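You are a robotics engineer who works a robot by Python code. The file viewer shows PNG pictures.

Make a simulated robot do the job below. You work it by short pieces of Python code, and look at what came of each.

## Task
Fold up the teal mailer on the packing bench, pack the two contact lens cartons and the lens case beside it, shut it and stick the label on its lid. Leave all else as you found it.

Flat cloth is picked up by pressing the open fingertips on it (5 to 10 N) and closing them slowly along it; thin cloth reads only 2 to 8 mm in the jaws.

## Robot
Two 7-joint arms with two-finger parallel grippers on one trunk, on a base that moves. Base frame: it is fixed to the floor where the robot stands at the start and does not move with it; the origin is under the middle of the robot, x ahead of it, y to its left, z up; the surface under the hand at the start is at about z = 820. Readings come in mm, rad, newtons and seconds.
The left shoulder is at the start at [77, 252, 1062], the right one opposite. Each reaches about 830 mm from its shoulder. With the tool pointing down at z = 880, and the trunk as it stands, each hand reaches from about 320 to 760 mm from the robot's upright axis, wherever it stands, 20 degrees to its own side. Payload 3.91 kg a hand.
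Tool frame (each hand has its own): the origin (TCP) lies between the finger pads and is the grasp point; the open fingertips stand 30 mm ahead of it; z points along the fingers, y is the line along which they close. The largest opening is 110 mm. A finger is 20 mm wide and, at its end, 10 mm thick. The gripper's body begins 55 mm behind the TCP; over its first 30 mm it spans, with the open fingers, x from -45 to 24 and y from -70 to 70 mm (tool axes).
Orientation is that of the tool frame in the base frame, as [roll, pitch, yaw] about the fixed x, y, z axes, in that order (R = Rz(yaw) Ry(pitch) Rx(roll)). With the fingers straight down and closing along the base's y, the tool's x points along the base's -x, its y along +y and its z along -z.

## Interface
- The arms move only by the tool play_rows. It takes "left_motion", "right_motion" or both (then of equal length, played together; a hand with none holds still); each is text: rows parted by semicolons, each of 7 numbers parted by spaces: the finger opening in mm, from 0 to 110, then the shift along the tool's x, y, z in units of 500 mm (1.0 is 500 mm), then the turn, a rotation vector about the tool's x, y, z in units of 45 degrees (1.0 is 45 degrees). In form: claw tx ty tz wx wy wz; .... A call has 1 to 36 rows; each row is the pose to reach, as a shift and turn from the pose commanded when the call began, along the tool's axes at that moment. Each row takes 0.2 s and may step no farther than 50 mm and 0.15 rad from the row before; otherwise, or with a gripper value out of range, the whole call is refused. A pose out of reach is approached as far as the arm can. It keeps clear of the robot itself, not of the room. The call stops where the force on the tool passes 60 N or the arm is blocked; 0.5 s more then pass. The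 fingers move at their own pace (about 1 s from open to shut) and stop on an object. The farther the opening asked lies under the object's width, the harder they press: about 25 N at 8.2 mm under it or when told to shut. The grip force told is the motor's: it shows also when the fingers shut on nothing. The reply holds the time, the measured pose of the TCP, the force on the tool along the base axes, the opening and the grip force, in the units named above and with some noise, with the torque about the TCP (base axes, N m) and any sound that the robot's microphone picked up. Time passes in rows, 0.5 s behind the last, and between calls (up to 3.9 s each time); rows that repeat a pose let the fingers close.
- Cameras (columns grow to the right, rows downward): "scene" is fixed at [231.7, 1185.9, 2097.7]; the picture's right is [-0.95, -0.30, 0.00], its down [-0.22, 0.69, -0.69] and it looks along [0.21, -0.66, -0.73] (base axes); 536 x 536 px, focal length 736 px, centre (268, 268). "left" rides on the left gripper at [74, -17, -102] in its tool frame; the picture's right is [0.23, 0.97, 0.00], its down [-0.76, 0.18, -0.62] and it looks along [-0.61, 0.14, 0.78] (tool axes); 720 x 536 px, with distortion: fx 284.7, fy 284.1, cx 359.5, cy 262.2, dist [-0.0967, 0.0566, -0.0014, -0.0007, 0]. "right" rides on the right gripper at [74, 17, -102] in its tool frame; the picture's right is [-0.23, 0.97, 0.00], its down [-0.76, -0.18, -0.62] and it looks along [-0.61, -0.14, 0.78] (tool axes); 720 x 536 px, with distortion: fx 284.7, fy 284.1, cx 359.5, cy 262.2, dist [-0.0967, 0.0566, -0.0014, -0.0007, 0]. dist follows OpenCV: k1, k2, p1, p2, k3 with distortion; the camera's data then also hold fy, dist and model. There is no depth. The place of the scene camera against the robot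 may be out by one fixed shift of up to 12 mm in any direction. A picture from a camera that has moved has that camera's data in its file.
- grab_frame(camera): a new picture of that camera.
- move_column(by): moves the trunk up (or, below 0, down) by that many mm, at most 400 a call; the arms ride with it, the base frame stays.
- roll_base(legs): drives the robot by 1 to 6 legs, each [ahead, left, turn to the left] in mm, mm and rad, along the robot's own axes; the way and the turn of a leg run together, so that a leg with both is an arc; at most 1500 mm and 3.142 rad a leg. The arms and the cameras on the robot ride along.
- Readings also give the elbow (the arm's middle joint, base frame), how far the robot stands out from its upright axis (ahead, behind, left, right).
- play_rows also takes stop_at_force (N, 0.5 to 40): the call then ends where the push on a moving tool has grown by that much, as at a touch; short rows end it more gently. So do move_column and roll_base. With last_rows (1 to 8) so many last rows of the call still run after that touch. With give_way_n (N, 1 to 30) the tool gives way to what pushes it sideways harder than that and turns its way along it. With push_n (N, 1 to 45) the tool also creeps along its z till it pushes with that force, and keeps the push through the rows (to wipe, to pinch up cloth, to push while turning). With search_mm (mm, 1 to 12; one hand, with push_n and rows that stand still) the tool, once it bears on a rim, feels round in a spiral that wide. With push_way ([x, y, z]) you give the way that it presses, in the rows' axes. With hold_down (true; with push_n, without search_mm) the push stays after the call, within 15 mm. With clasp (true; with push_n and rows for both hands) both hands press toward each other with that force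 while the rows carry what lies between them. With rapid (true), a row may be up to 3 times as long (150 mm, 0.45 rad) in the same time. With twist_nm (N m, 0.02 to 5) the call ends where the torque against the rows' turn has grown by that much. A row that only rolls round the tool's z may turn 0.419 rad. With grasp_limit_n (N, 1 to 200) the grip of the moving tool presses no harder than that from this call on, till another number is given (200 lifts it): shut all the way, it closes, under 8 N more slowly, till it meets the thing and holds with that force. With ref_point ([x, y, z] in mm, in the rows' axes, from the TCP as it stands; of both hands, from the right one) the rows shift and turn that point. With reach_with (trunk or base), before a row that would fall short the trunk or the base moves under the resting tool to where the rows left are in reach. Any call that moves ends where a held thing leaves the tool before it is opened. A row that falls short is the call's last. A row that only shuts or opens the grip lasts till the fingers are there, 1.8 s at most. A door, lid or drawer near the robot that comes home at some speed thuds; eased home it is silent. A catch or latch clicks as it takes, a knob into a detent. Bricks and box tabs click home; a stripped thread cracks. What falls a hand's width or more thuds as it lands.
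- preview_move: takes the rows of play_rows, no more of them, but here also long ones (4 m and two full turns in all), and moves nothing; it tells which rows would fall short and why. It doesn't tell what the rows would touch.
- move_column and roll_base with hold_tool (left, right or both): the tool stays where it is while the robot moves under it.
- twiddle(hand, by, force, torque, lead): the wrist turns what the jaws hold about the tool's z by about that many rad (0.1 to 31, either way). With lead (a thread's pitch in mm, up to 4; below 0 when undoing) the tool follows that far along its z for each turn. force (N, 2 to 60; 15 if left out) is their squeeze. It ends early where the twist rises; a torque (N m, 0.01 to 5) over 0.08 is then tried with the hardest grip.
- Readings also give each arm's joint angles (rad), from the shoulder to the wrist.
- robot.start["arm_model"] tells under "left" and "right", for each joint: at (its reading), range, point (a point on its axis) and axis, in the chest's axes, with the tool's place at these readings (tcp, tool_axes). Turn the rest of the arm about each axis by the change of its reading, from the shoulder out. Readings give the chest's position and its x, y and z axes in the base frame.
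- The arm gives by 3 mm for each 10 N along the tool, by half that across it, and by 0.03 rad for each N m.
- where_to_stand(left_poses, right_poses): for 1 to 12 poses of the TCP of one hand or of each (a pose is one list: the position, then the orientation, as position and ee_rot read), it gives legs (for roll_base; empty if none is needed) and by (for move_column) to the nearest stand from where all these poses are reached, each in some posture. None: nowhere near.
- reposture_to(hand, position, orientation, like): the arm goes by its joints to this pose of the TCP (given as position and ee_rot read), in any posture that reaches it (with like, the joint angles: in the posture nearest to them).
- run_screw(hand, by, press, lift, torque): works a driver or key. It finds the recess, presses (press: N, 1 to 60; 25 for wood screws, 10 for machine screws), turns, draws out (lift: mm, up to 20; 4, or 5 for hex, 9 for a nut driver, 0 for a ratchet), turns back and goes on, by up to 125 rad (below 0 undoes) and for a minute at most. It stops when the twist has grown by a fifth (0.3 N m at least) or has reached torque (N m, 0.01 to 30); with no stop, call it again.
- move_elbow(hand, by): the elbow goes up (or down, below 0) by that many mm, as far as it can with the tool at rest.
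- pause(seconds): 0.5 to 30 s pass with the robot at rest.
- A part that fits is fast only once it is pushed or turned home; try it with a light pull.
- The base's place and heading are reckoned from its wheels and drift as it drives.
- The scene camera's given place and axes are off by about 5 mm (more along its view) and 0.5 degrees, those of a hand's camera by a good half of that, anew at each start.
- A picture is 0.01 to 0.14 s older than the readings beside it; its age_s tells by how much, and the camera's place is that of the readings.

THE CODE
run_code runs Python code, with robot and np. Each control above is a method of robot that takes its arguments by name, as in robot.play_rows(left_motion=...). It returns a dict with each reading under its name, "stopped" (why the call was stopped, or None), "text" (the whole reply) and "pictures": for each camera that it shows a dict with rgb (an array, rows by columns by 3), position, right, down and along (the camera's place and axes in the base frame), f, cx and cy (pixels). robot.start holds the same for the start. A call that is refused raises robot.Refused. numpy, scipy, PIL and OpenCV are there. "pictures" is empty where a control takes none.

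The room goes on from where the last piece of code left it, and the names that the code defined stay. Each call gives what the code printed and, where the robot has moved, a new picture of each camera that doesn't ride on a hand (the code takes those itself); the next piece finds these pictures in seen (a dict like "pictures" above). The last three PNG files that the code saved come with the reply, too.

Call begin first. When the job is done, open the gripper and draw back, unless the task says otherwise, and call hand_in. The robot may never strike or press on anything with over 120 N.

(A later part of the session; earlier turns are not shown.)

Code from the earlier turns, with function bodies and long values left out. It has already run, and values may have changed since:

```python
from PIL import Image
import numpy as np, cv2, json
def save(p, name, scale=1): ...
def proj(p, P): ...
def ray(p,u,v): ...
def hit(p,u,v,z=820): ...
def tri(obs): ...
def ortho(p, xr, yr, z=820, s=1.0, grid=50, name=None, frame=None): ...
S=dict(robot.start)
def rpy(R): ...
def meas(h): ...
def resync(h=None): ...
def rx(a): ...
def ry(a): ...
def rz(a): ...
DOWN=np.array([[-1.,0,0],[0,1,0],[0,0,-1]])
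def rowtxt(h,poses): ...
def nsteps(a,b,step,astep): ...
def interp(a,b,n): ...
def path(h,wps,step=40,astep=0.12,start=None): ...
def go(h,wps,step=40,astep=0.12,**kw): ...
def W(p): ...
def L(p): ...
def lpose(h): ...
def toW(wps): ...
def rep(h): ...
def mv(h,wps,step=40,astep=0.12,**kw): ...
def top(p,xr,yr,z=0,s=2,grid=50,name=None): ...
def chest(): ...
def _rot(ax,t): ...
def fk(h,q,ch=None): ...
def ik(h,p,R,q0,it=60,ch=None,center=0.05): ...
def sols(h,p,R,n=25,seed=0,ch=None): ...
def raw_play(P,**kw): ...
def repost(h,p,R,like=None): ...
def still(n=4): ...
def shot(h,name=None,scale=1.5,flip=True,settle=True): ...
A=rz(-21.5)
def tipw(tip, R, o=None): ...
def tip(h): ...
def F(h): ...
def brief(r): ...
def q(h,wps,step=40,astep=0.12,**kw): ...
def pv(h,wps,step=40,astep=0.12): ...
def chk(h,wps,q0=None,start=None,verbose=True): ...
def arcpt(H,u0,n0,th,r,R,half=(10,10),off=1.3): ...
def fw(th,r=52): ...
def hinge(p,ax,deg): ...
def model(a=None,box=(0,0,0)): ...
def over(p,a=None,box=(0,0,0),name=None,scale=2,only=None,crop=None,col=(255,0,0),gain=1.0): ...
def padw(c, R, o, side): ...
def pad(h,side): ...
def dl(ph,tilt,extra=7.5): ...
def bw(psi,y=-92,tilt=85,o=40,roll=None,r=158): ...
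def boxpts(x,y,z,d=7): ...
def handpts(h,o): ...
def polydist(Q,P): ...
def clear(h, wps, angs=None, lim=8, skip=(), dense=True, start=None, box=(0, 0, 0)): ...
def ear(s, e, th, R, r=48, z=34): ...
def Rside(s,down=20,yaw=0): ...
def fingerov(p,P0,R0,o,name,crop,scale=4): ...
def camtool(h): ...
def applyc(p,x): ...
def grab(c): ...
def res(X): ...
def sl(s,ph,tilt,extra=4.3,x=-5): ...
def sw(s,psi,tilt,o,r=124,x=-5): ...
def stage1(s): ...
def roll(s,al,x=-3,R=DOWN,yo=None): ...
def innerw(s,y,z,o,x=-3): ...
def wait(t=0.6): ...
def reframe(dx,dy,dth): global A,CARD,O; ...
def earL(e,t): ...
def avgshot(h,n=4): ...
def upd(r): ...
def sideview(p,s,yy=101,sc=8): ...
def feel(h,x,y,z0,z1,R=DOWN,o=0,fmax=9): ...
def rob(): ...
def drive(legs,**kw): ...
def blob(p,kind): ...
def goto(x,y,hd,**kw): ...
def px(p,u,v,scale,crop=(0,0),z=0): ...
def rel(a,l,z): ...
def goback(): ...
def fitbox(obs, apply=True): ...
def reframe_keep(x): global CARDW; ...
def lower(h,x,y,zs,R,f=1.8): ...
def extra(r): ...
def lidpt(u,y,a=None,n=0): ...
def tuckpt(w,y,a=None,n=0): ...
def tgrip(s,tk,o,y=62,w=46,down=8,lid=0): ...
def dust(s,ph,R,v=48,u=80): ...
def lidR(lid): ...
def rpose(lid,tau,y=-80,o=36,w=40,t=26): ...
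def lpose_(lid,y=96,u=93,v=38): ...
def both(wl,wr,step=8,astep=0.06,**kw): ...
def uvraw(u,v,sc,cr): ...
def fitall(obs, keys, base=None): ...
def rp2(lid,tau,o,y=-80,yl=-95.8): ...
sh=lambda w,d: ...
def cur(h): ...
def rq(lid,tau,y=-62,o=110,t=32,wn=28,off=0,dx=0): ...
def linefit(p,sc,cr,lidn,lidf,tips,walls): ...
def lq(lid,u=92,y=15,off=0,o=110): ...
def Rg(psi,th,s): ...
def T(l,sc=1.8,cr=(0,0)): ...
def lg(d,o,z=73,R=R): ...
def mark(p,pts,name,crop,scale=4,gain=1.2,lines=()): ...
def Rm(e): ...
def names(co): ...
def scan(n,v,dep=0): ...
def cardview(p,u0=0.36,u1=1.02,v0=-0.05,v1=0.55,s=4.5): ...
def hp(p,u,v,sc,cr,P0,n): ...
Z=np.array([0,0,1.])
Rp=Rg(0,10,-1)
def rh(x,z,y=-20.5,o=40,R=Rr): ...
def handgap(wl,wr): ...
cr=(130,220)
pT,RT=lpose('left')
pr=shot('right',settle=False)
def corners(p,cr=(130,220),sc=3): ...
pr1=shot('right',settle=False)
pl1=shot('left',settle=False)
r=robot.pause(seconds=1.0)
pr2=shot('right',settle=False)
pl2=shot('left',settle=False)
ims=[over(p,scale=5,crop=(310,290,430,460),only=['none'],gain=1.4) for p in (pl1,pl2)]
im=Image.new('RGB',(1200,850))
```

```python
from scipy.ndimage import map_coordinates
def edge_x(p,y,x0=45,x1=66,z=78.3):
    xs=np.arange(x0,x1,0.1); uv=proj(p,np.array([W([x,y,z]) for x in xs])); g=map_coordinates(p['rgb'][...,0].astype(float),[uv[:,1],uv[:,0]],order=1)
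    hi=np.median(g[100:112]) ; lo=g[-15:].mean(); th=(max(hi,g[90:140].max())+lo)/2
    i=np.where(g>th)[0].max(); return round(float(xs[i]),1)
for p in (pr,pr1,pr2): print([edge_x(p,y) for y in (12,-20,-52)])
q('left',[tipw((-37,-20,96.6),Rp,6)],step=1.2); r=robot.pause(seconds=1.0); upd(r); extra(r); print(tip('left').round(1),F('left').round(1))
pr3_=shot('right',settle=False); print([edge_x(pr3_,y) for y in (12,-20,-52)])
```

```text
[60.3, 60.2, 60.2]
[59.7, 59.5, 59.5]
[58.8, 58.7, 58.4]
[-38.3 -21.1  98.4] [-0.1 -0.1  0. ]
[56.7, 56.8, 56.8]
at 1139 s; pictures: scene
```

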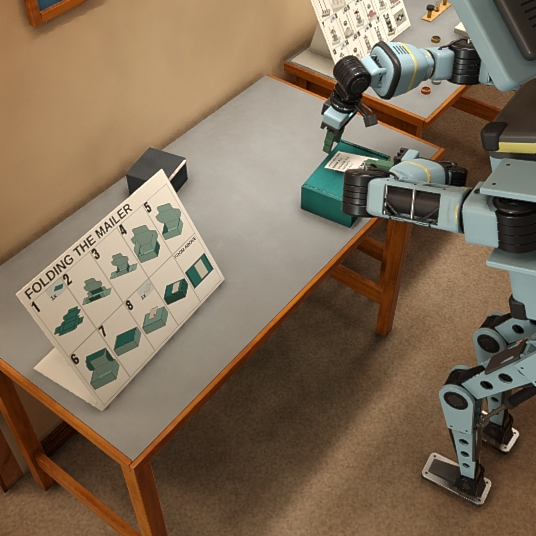

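```python
q('left',[tipw((-37,-20,95.2),Rp,0)],step=1.2); r=robot.pause(seconds=1.0); upd(r); extra(r); print(tip('left').round(1),F('left').round(1),S['left_opening'],S['left_finger_force'])
p=shot('right',settle=False); print([edge_x(p,y) for y in (12,-20,-52)])
q('left',[tipw((-33,-20,94.5),Rp,0)],step=1.2); r=robot.pause(seconds=1.0); upd(r); extra(r); print(tip('left').round(1),F('left').round(1))
p=shot('right',settle=False); print([edge_x(p,y) for y in (12,-20,-52)])
over(p,name='r.png',scale=3,crop=(130,220,560,536),only=['none'])
pl=shot('left',settle=False); over(pl,name='l.png',scale=5,crop=(310,290,430,460),only=['none'],gain=1.4)
```

```text
[-38.8 -19.3  96.4] [-0.7  0.3 -0.3] 0.0 10.0
[58.0, 57.9, 58.0]
[-34.  -20.1  95.1] [ 0.5 -0.5  0.2]
[61.7, 61.7, 61.8]
at 1148 s; pictures: scene, r.png, l.png
```

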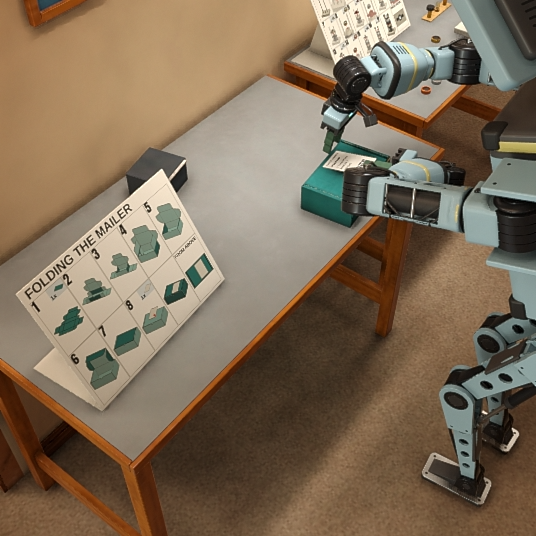

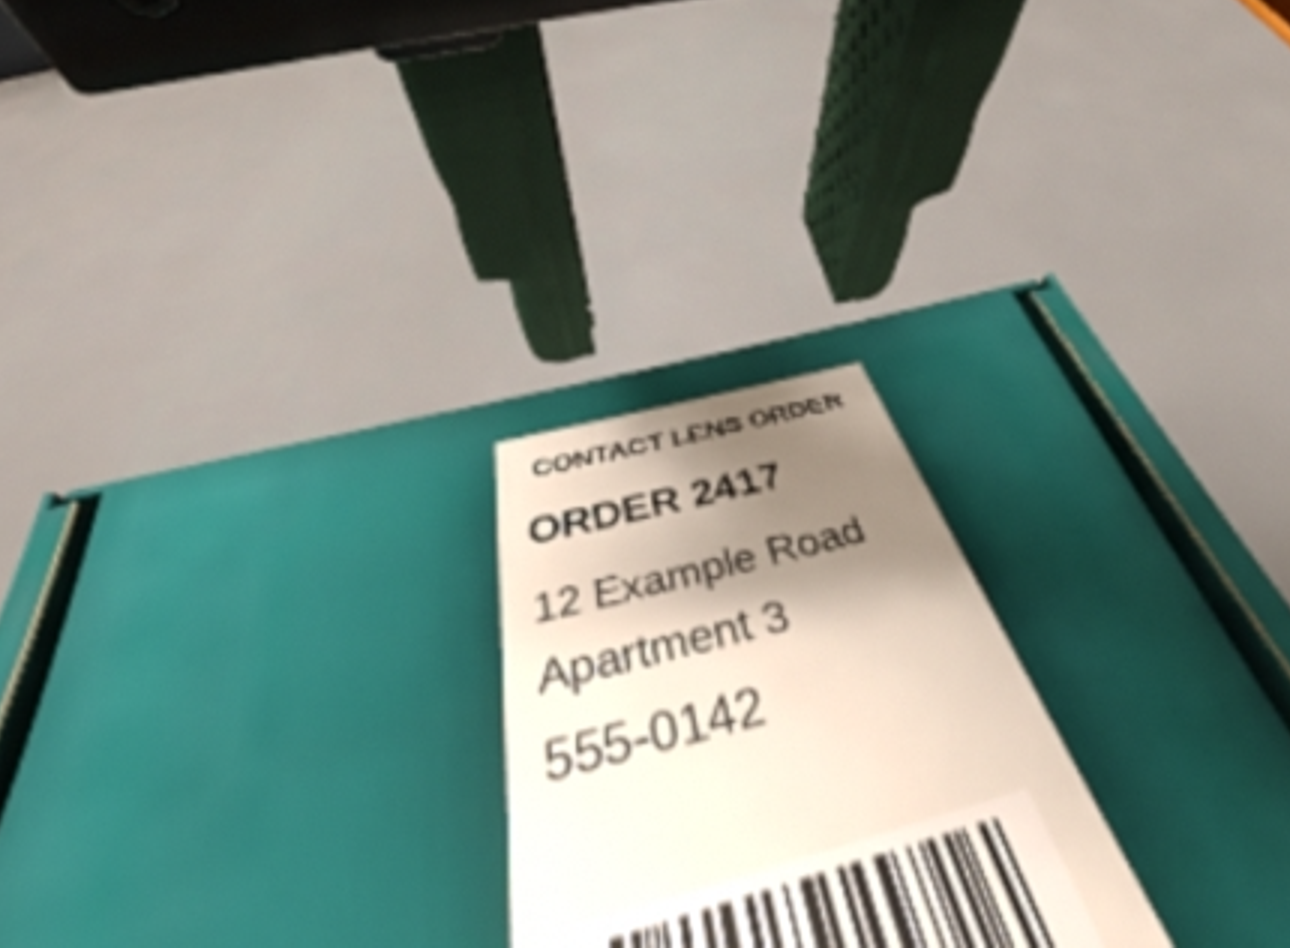

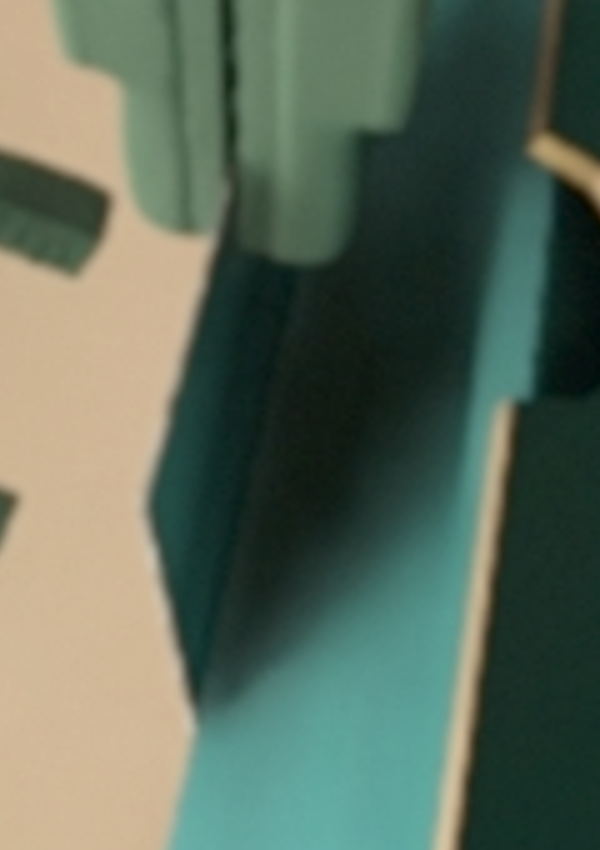

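```python
q('left',[tipw((-33,-21.5,94.3),Rp,0)],step=1.2); wait(0.6)
q('left',[tipw((-33,-21.5,96.3),Rp,6)],step=1.2); wait(0.8); print(tip('left').round(1),S['left_opening'])
p=shot('right',settle=False); print([edge_x(p,y) for y in (12,-20,-52)])
q('right',[rh(55.5,95),rh(55.5,86)],step=4); r=robot.pause(seconds=2); upd(r); f0=F('right'); print(f0.round(2))
for z in np.arange(84,73,-0.8):
    q('right',[rh(55.5,z)],step=1); r=robot.pause(seconds=1.2); upd(r); extra(r)
    pp,RR=lpose('right'); print(round(z,1),(tip('right')+10*RR[:,0]).round(1),(F('right')-f0).round(1),F('left').round(1))
    if (F('right')-f0)[2]>1.0: break
p=shot('right',settle=False); over(p,name='r.png',scale=3,crop=(130,220,560,536),only=['none'])
pl=shot('left',settle=False); over(pl,name='l.png',scale=5,crop=(310,290,430,460),only=['none'],gain=1.4)
```

```text
[-34.8 -22.2  97.2] 6.0
[60.9, 61.1, 61.0]
[ 0.11  0.34 -0.5 ]
84.0 [ 54.  -20.1  84.1] [ 0.9  0.1 -0.2] [-0.7 -0.7 -0.2]
83.2 [ 54.8 -20.8  82.1] [-0.8 -0.2  0.8] [-0.   1.6  0.1]
82.4 [ 54.8 -20.9  82.1] [ 0.4 -0.2  0. ] [-0.5  0.3 -0.1]
81.6 [ 55.3 -21.1  82.4] [0.7 0.5 1.1] [-0.5 -0.4  0.4]
at 1161 s; pictures: scene, r.png, l.png
```

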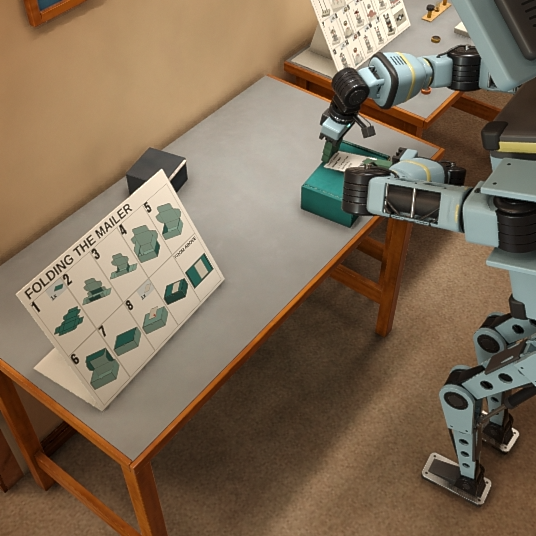

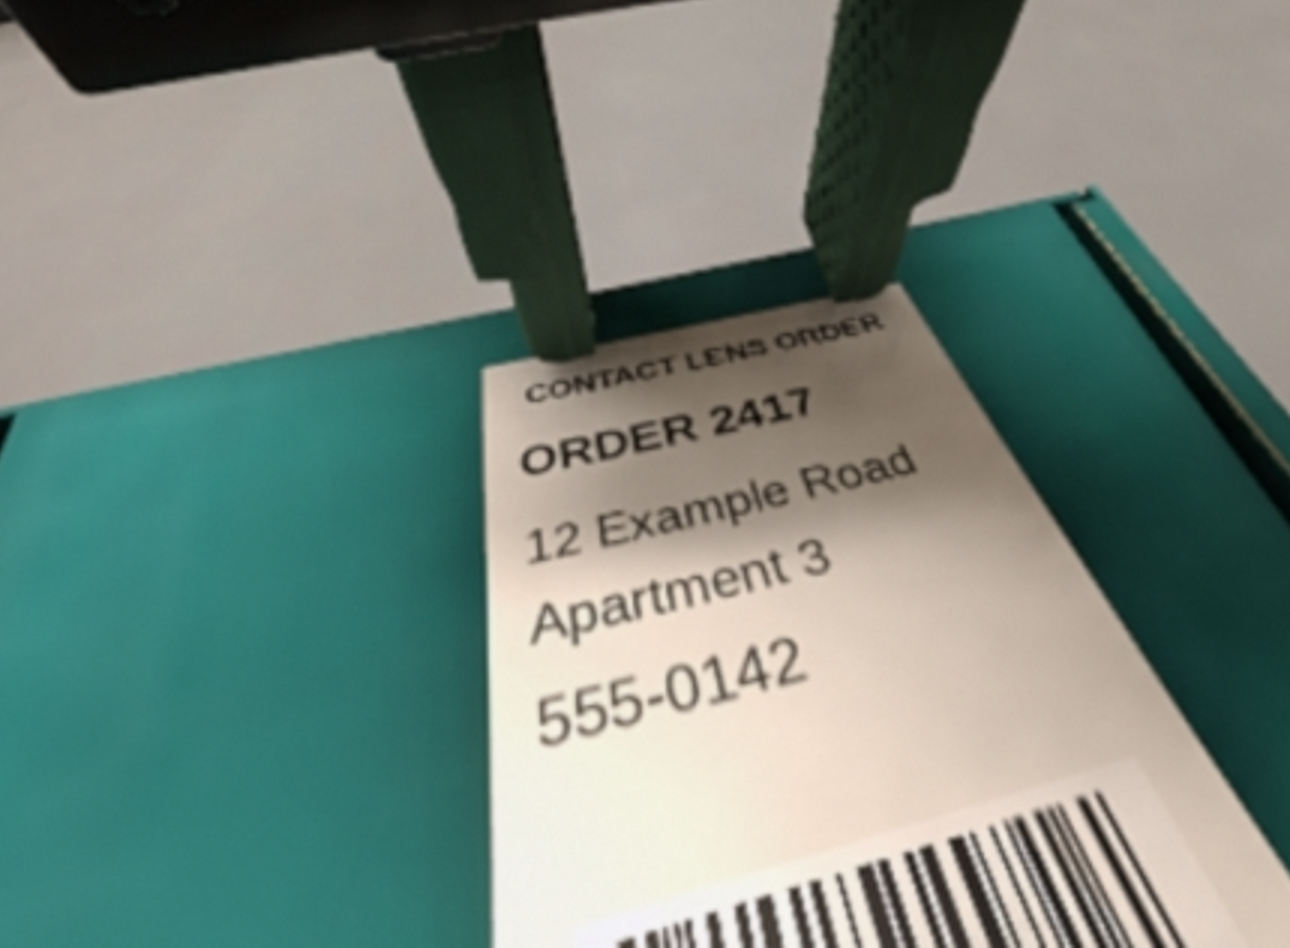

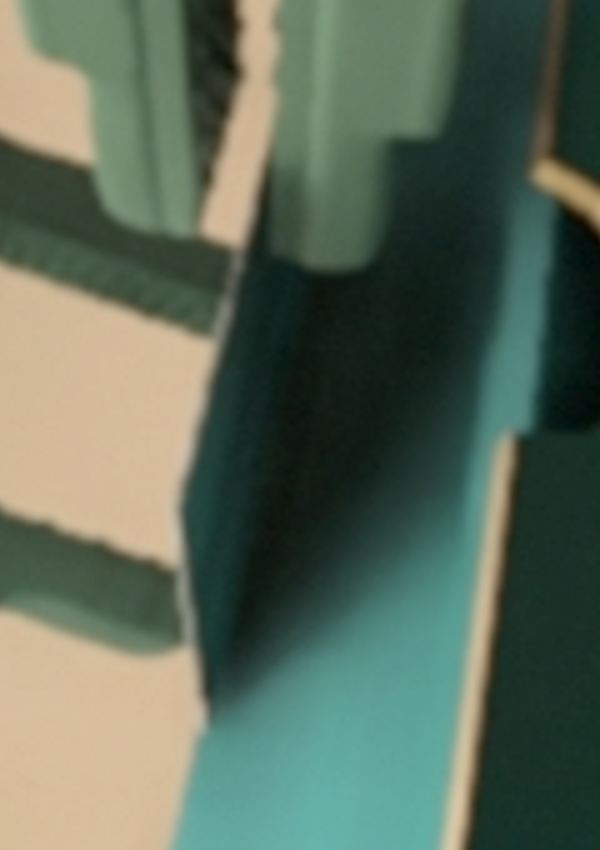

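```python
def Fm(h,t=1.2):
    r=robot.pause(seconds=t); upd(r); extra(r); return A.T@np.array(r[h+'_mean force'])
f0=Fm('right',2); print(f0.round(2))
for z in np.arange(80.8,73,-0.7):
    q('right',[rh(55,z)],step=1); f=Fm('right')
    pp,RR=lpose('right'); print(round(z,1),(tip('right')+10*RR[:,0]).round(1),f.round(2))
    if f[2]>1.2: break
zhold=z
p=shot('right',settle=False); over(p,name='r.png',scale=3,crop=(130,220,560,536),only=['none']); print([edge_x(p,y) for y in (15,-20,-56)])
```

```text
[0.08 0.06 0.  ]
80.8 [ 54.5 -21.6  81.7] [0.19 0.01 0.25]
80.1 [ 54.1 -20.7  80.5] [ 0.06 -0.    0.07]
79.4 [ 54.1 -20.6  80.5] [-0.01 -0.34 -0.13]
78.7 [ 54.1 -19.5  79.4] [0.11 0.16 0.08]
78.0 [ 54.  -19.4  79. ] [ 0.22 -0.25  1.79]
[59.3, 59.1, 58.9]
at 1171 s; pictures: scene, r.png
```

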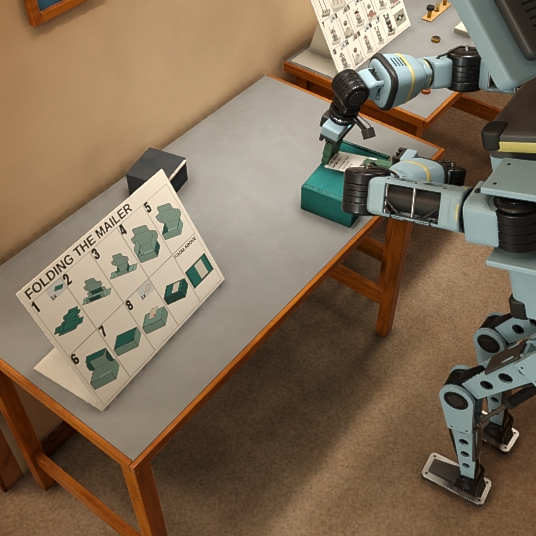

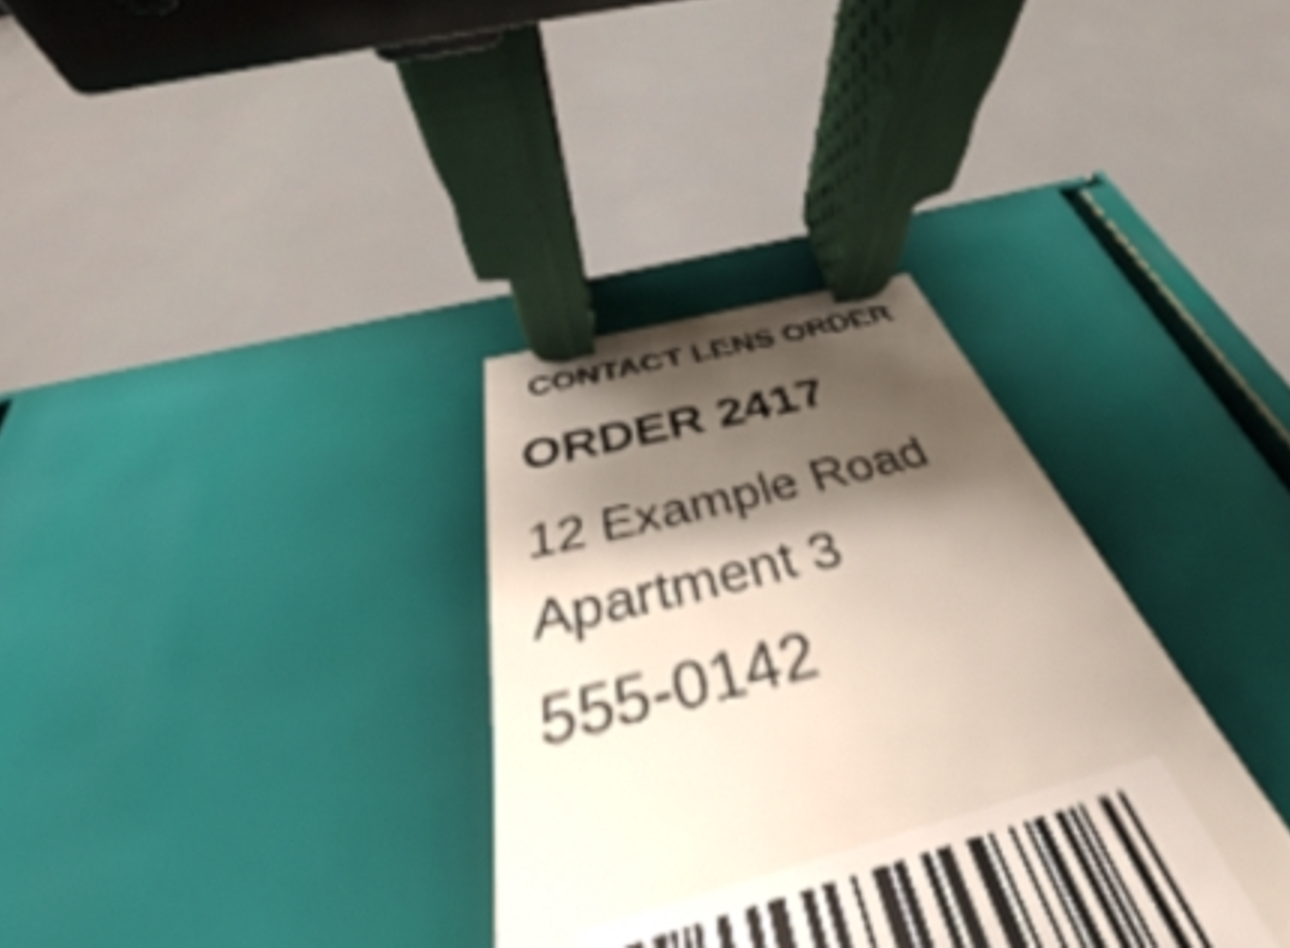

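```python
c=cur('left'); zt=Rp[:,2]
q('left',[sh(c,-8*zt)],step=1.5); print(Fm('right').round(2),tip('left').round(1))
p=shot('right',settle=False); print([edge_x(p,y) for y in (15,-20,-56)])
r=mv('left',[sh(c,-20*zt+[0,0,-1]),sh(c,-32*zt+[0,0,-1])],step=1.5); print(Fm('right').round(2),tip('left').round(1))
p=shot('right',settle=False); over(p,name='r.png',scale=2.5,crop=(130,220,620,536),only=['none']); print([edge_x(p,y) for y in (15,-20,-56)])
pl=shot('left',settle=False); over(pl,name='l.png',scale=4,crop=(290,260,470,500),only=['none'],gain=1.4)
```

```text
[ 0.31 -0.04  2.02] [-41.4 -21.6  97.8]
[59.3, 59.0, 58.9]
t=1177 ok
  left p [-94.1 -21.4 107.8] err [-0.   0.1  1.7] 0.1deg F [ 0.5 -0.5 -0.3] open 6.0 grip 0.0
[0.14 0.1  0.74] [-65.  -21.4 102.1]
[58.4, 58.2, 58.0]
at 1178 s; pictures: scene, r.png, l.png
```

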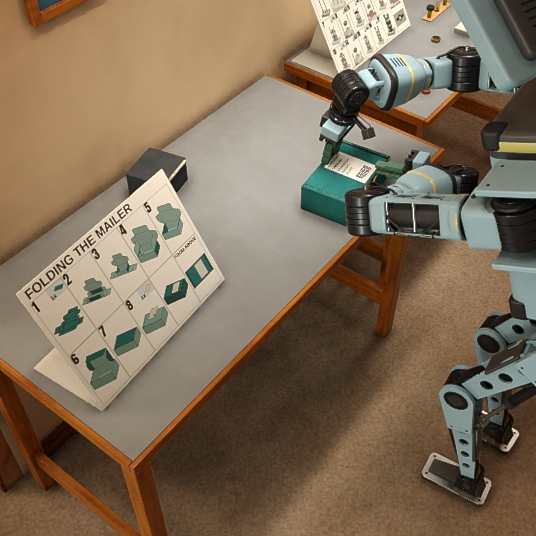

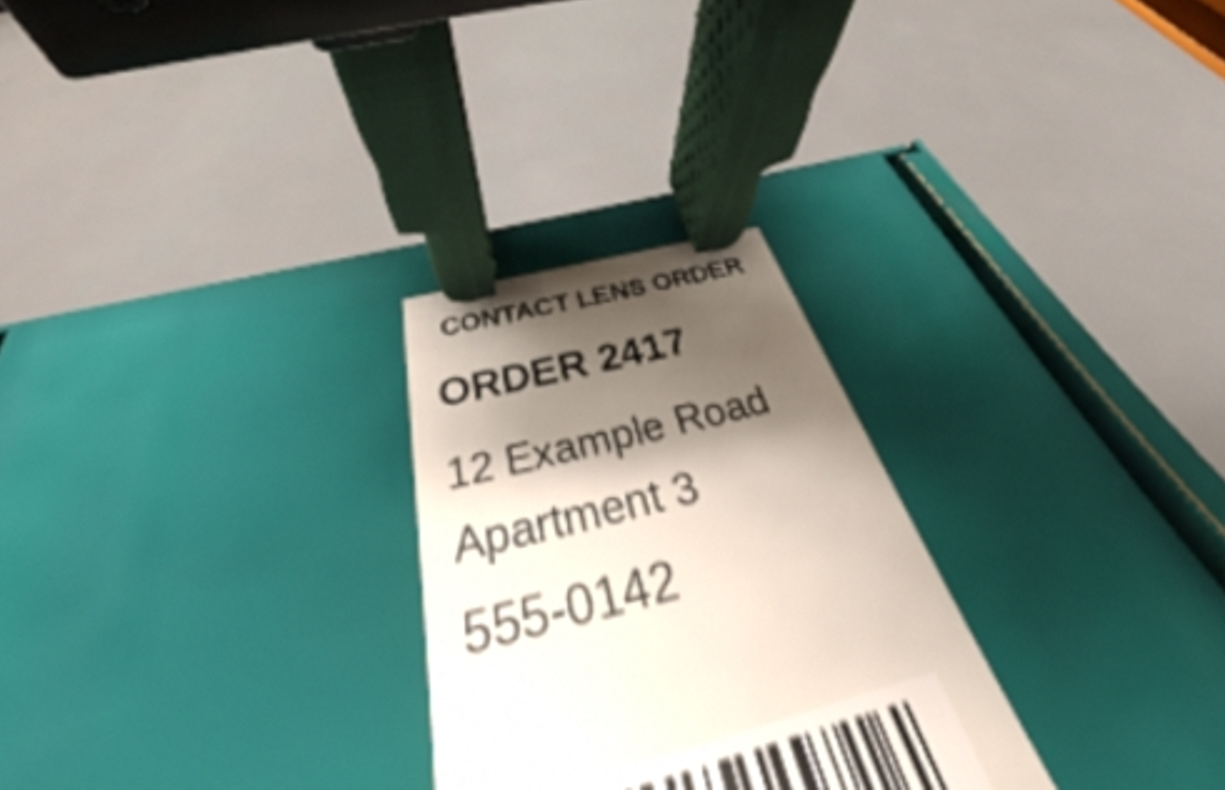

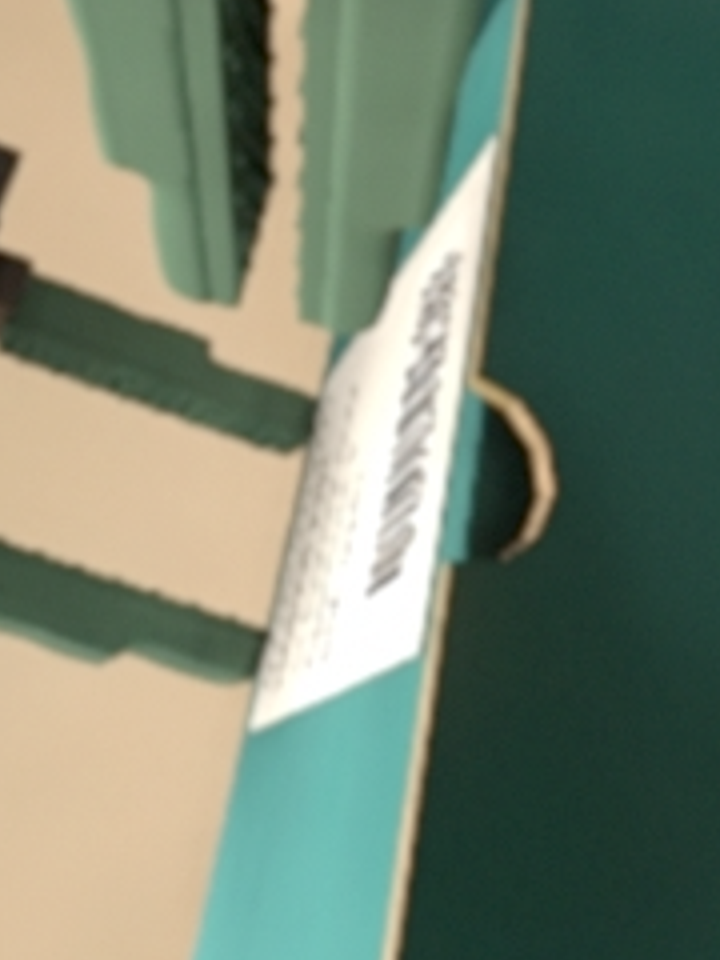

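```python
wl=[tipw((-85,-15,112),Rp,6),tipw((-85,150,135),Rp,30),tipw((-40,240,210),Rg(0,25,-1),60)]
clear('left',wl,lim=15); chk('left',wl)
if pv('left',wl): mv('left',wl,step=15)
for z in np.arange(77,68,-1.0):
    q('right',[rh(55,z)],step=1); f=Fm('right',0.8); print(round(z,1),tip('right').round(1),f.round(1))
    if f[2]>7.5: break
wait(1.0)
Rf_=ry(-3.4)@DOWN
mv('right',[rh(55,84),tipw((30,-20.5,125),Rf_,44)],step=6)
p=shot('right'); top(p,(-90,90),(-120,120),z=75,s=5,grid=1000,name='t.png'); over(p,name='r.png',scale=1.6,only=['none'])
```

```text
clear: {}
rows 12 maxerr 33.5 margin,joint,row (np.float64(0.01), 4, 11) q [ 0.73  0.68 -0.52  2.5  -0.   -1.65 -0.71] elbow [-330.33  474.18  121.37]
preview: left hand would fall short: row 8, 9, 10 (row 8: joint 4 at its end (1 is at the shoulder); short by 27.0 mm and 0.052 rad; the last pose is in reach with the trunk moved by 50.0 mm; with reach_with the robot looks for a place from which the rows are in reach)
77.0 [ 65.  -21.   80.1] [-0.5  1.   2.5]
76.0 [ 64.9 -21.1  80. ] [-0.2  0.5  4.3]
75.0 [ 64.9 -21.1  79.9] [-0.1  0.3  6.3]
74.0 [ 64.9 -21.1  79.8] [-0.2  0.1  8.3]
t=1187 ok
  right p [ 28.2 -20.3 154.9] err [-0.1  0.2 -0. ] 0.3deg F [-0.1 -1.   0.4] open 44.5 grip 0.1
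at 1187 s; pictures: scene, t.png, r.png
```

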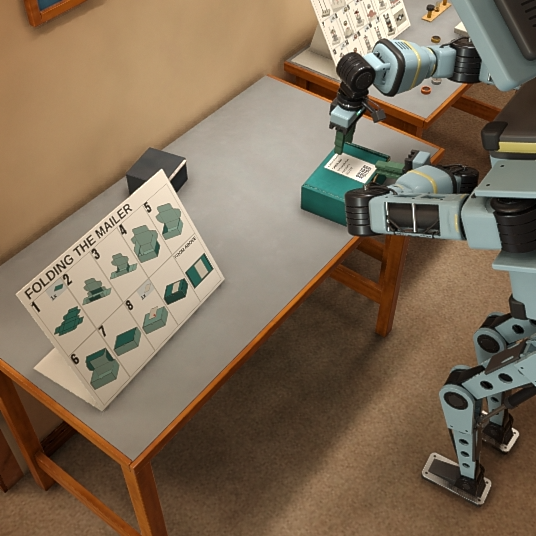

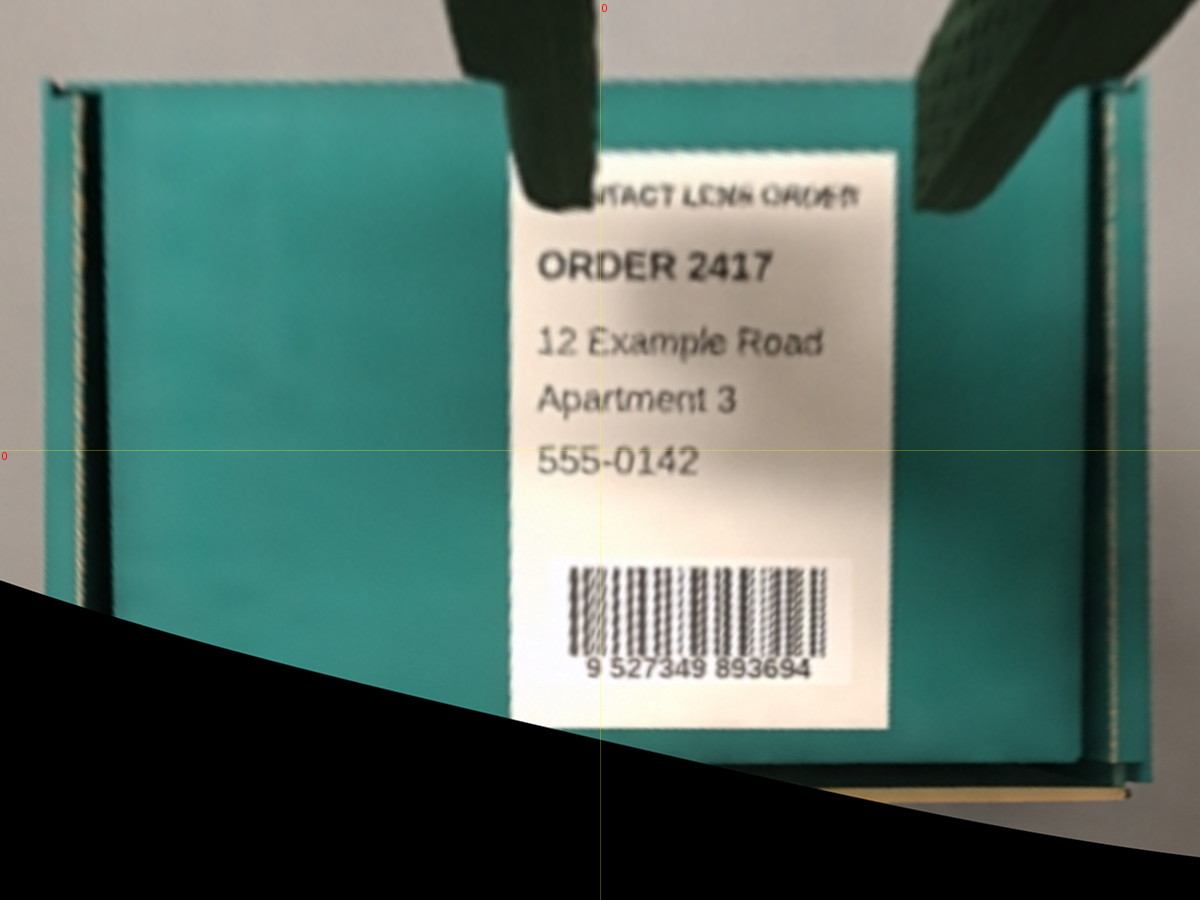

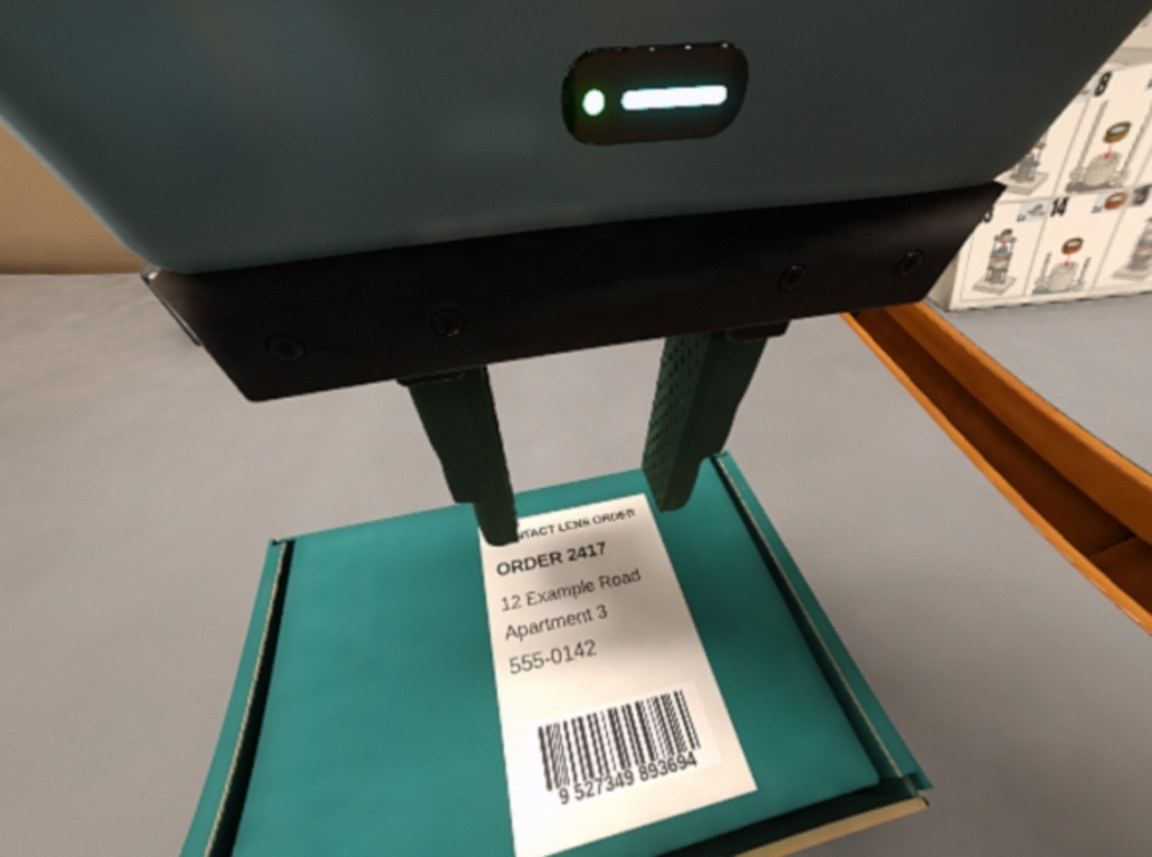

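```python
wl=[tipw((-75,-10,112),Rp,6),tipw((-60,90,140),Rp,20),tipw((10,190,190),Rg(0,25,-1),50),tipw((40,230,220),Rg(0,50,-0.6),80)]
clear('left',wl,lim=15); chk('left',wl); print([handgap(w,cur('right')) for w in wl])
if pv('left',wl): mv('left',wl,step=15)
```

```text
clear: {}
rows 16 maxerr 1.1 margin,joint,row (np.float64(0.01), 6, 0) q [ 1.21  0.57 -0.56  2.13  0.55 -1.91 -0.13] elbow [-218.41  435.46  189.91]
[np.float64(86.4), np.float64(77.3), np.float64(111.8), np.float64(128.2)]
preview: every row is in reach
t=1193 ok
  left p [ 20.2 231.5 243.3] err [-0.5  1.5  0.3] 0.6deg F [0.9 0.7 0.2] open 80.0 grip 0.0
at 1193 s; pictures: scene
```

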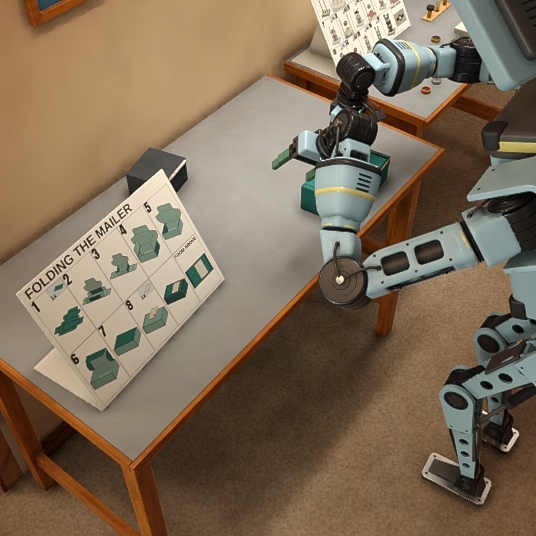

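```python
zl=lambda x:78.3-(59-x)*0.06
def press(x,o,y=-20.5,f=9.5):
    q('right',[tipw((x,y,zl(x)+12),Rf_,o)],step=12); wait(0.6)
    q('right',[tipw((x,y,zl(x)+2),Rf_,o),tipw((x,y,zl(x)-1.5),Rf_,o)],step=2)
    z=zl(x)-1.5
    for k in range(10):
        ff=Fm('right',0.7)
        if ff[2]>f: break
        z-=min(2.0,max(0.6,(f+0.7-ff[2])/3)); q('right',[tipw((x,y,z),Rf_,o)],step=2)
    wait(0.8); print((x,o),tip('right').round(1),ff.round(1))
    q('right',[tipw((x,y,zl(x)+12),Rf_,o)],step=4)
for x_,o_ in ((2,2),(2,48),(-42,48),(-42,2),(-20,24),(24,24),(46,2),(46,48)): press(x_,o_)
mv('right',[tipw((10,-20.5,150),ry(5)@DOWN,110)],step=10)
p=shot('right'); top(p,(-90,90),(-120,120),z=75,s=5,grid=1000,name='t.png'); over(p,name='r.png',scale=1.6,only=['none'])
```

```text
(2, 2) [  0.2 -21.5  76.2] [-0.6 -1.1 10.2]
(2, 48) [  1.5 -20.4  76.3] [-0.1 -1.2 10.2]
(-42, 48) [-42.3 -20.2  74.6] [-3.3 -0.9 11.1]
(-42, 2) [-42.4 -20.1  72.8] [-0.7 -0.9 10.8]
(-20, 24) [-19.7 -20.9  75.6] [ 0.3 -2.4 10.7]
(24, 24) [ 24.  -21.6  77.1] [ 0.3 -2.4 10.2]
(46, 2) [ 45.9 -20.3  77.1] [-0.7 -2.5 11.2]
(46, 48) [ 45.6 -19.7  78. ] [-0.3 -1.  10.2]
t=1259 ok
  right p [ 12.4 -20.8 180. ] err [-0.2 -0.3  0.1] 0.2deg F [ 0.3 -0.1  0.5] open 109.7 grip 0.2
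at 1259 s; pictures: scene, t.png, r.png
```

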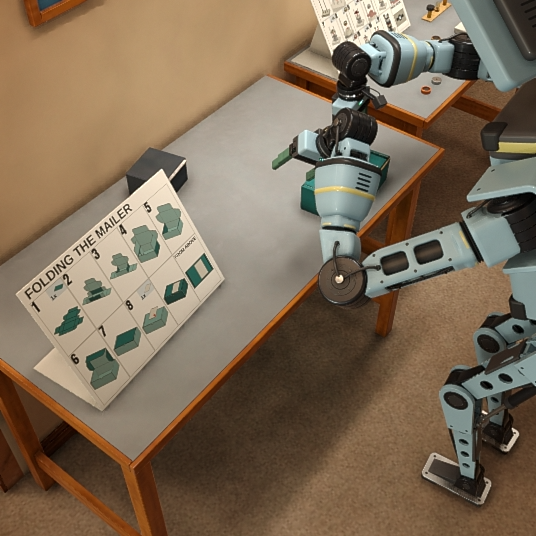

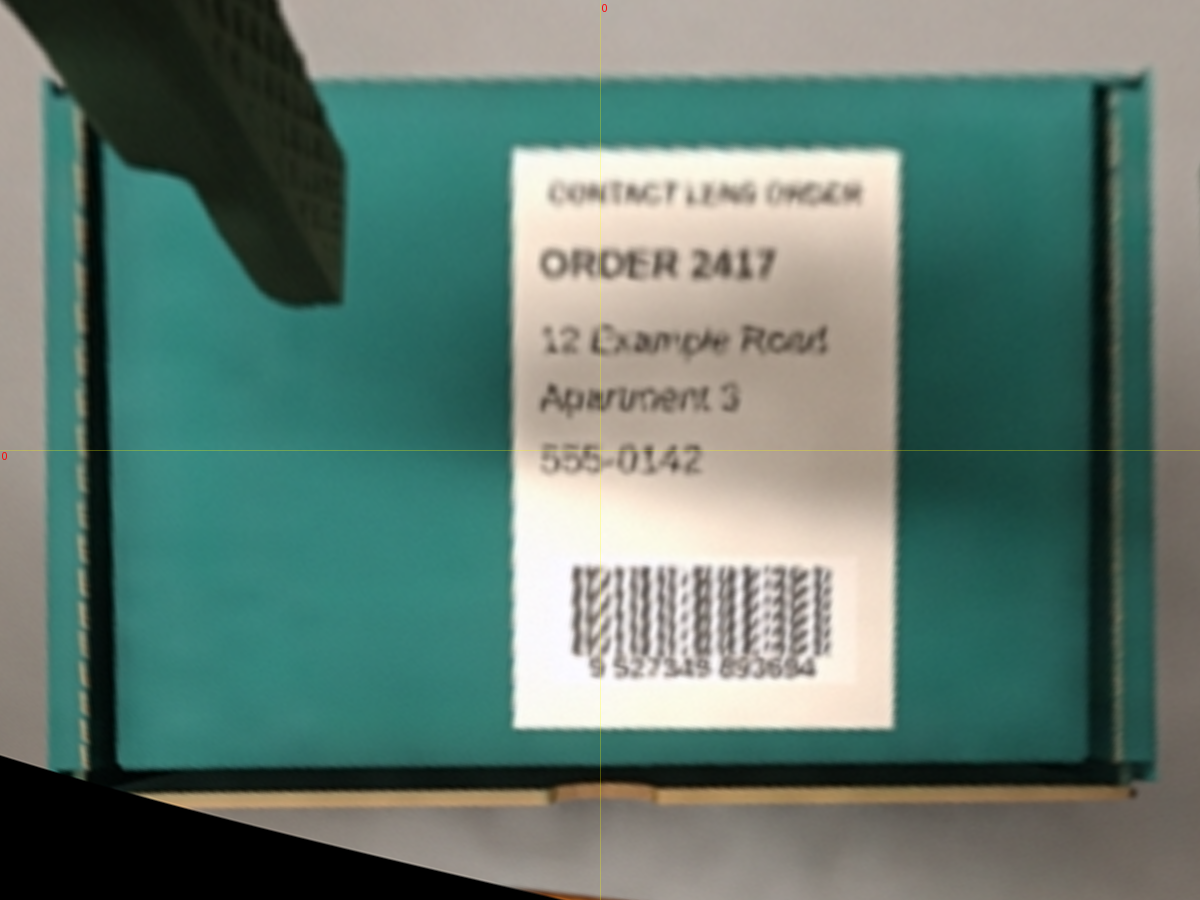

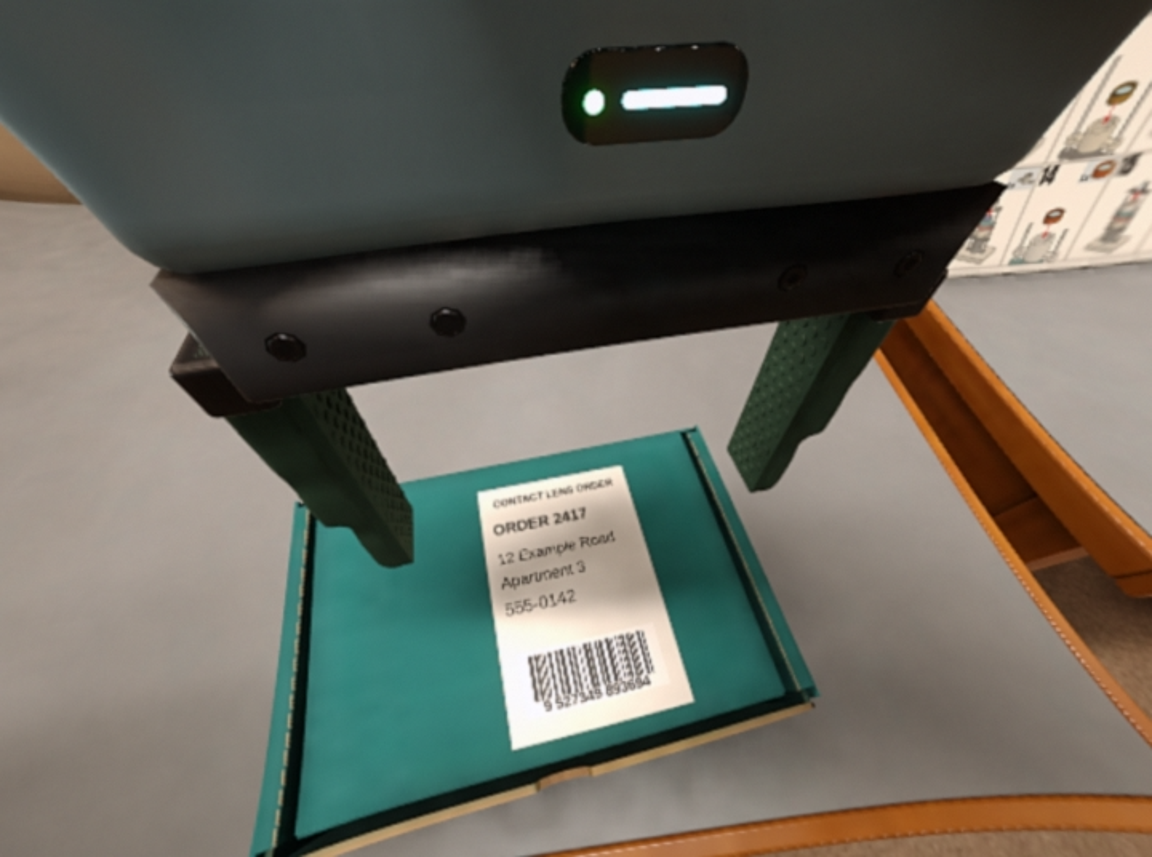

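```python
q('right',[tipw((2,-20.5,105),Rf_,16)],step=12); press(2,16,f=16)
wr=[tipw((0,-40,150),ry(0)@DOWN,60),tipw((-20,-150,240),rx(22)@ry(5)@DOWN,110)]
clear('right',wr); chk('right',wr)
if pv('right',wr): mv('right',wr,step=15)
c=cur('left'); q('left',[(c[0]+[-20,30,40],c[1],110)],step=15)
r=robot.pause(seconds=15); upd(r); extra(r)
p=shot('right',settle=False); over(p,name='r.png',scale=3.5,crop=(170,280,470,536),only=['none'])
ps=shot('scene',settle=False)
s0_=robot.start['pictures']['scene']['rgb']
im=Image.new('RGB',(1608,804)); im.paste(Image.fromarray(s0_).resize((804,804),Image.LANCZOS),(0,0)); im.paste(Image.fromarray(ps['rgb']).resize((804,804),Image.LANCZOS),(804,0)); im.save('s.png')
print(S['left_opening'],S['right_opening'],tip('left').round(0),tip('right').round(0),S['stops so far'])
```

```text
(2, 16) [  2.3 -21.1  76.6] [-0.3 -3.2 17.7]
clear: {}
rows 9 maxerr 0.0 margin,joint,row (np.float64(0.36), 6, 0) q [ 1.98  0.69 -1.38  1.55  1.92 -1.56  0.82] elbow [-231.88 -426.1   377.99]
preview: every row is in reach
t=1276 ok
  right p [ -17.5 -161.5  265.8] err [-0.1 -0.3 -1.9] 0.2deg F [-0.3 -0.6 -0.4] open 110.1 grip 0.1
109.8 110.1 [ 20. 261. 261.] [ -20. -150.  238.] 1
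at 1293 s; pictures: scene, r.png, s.png
```

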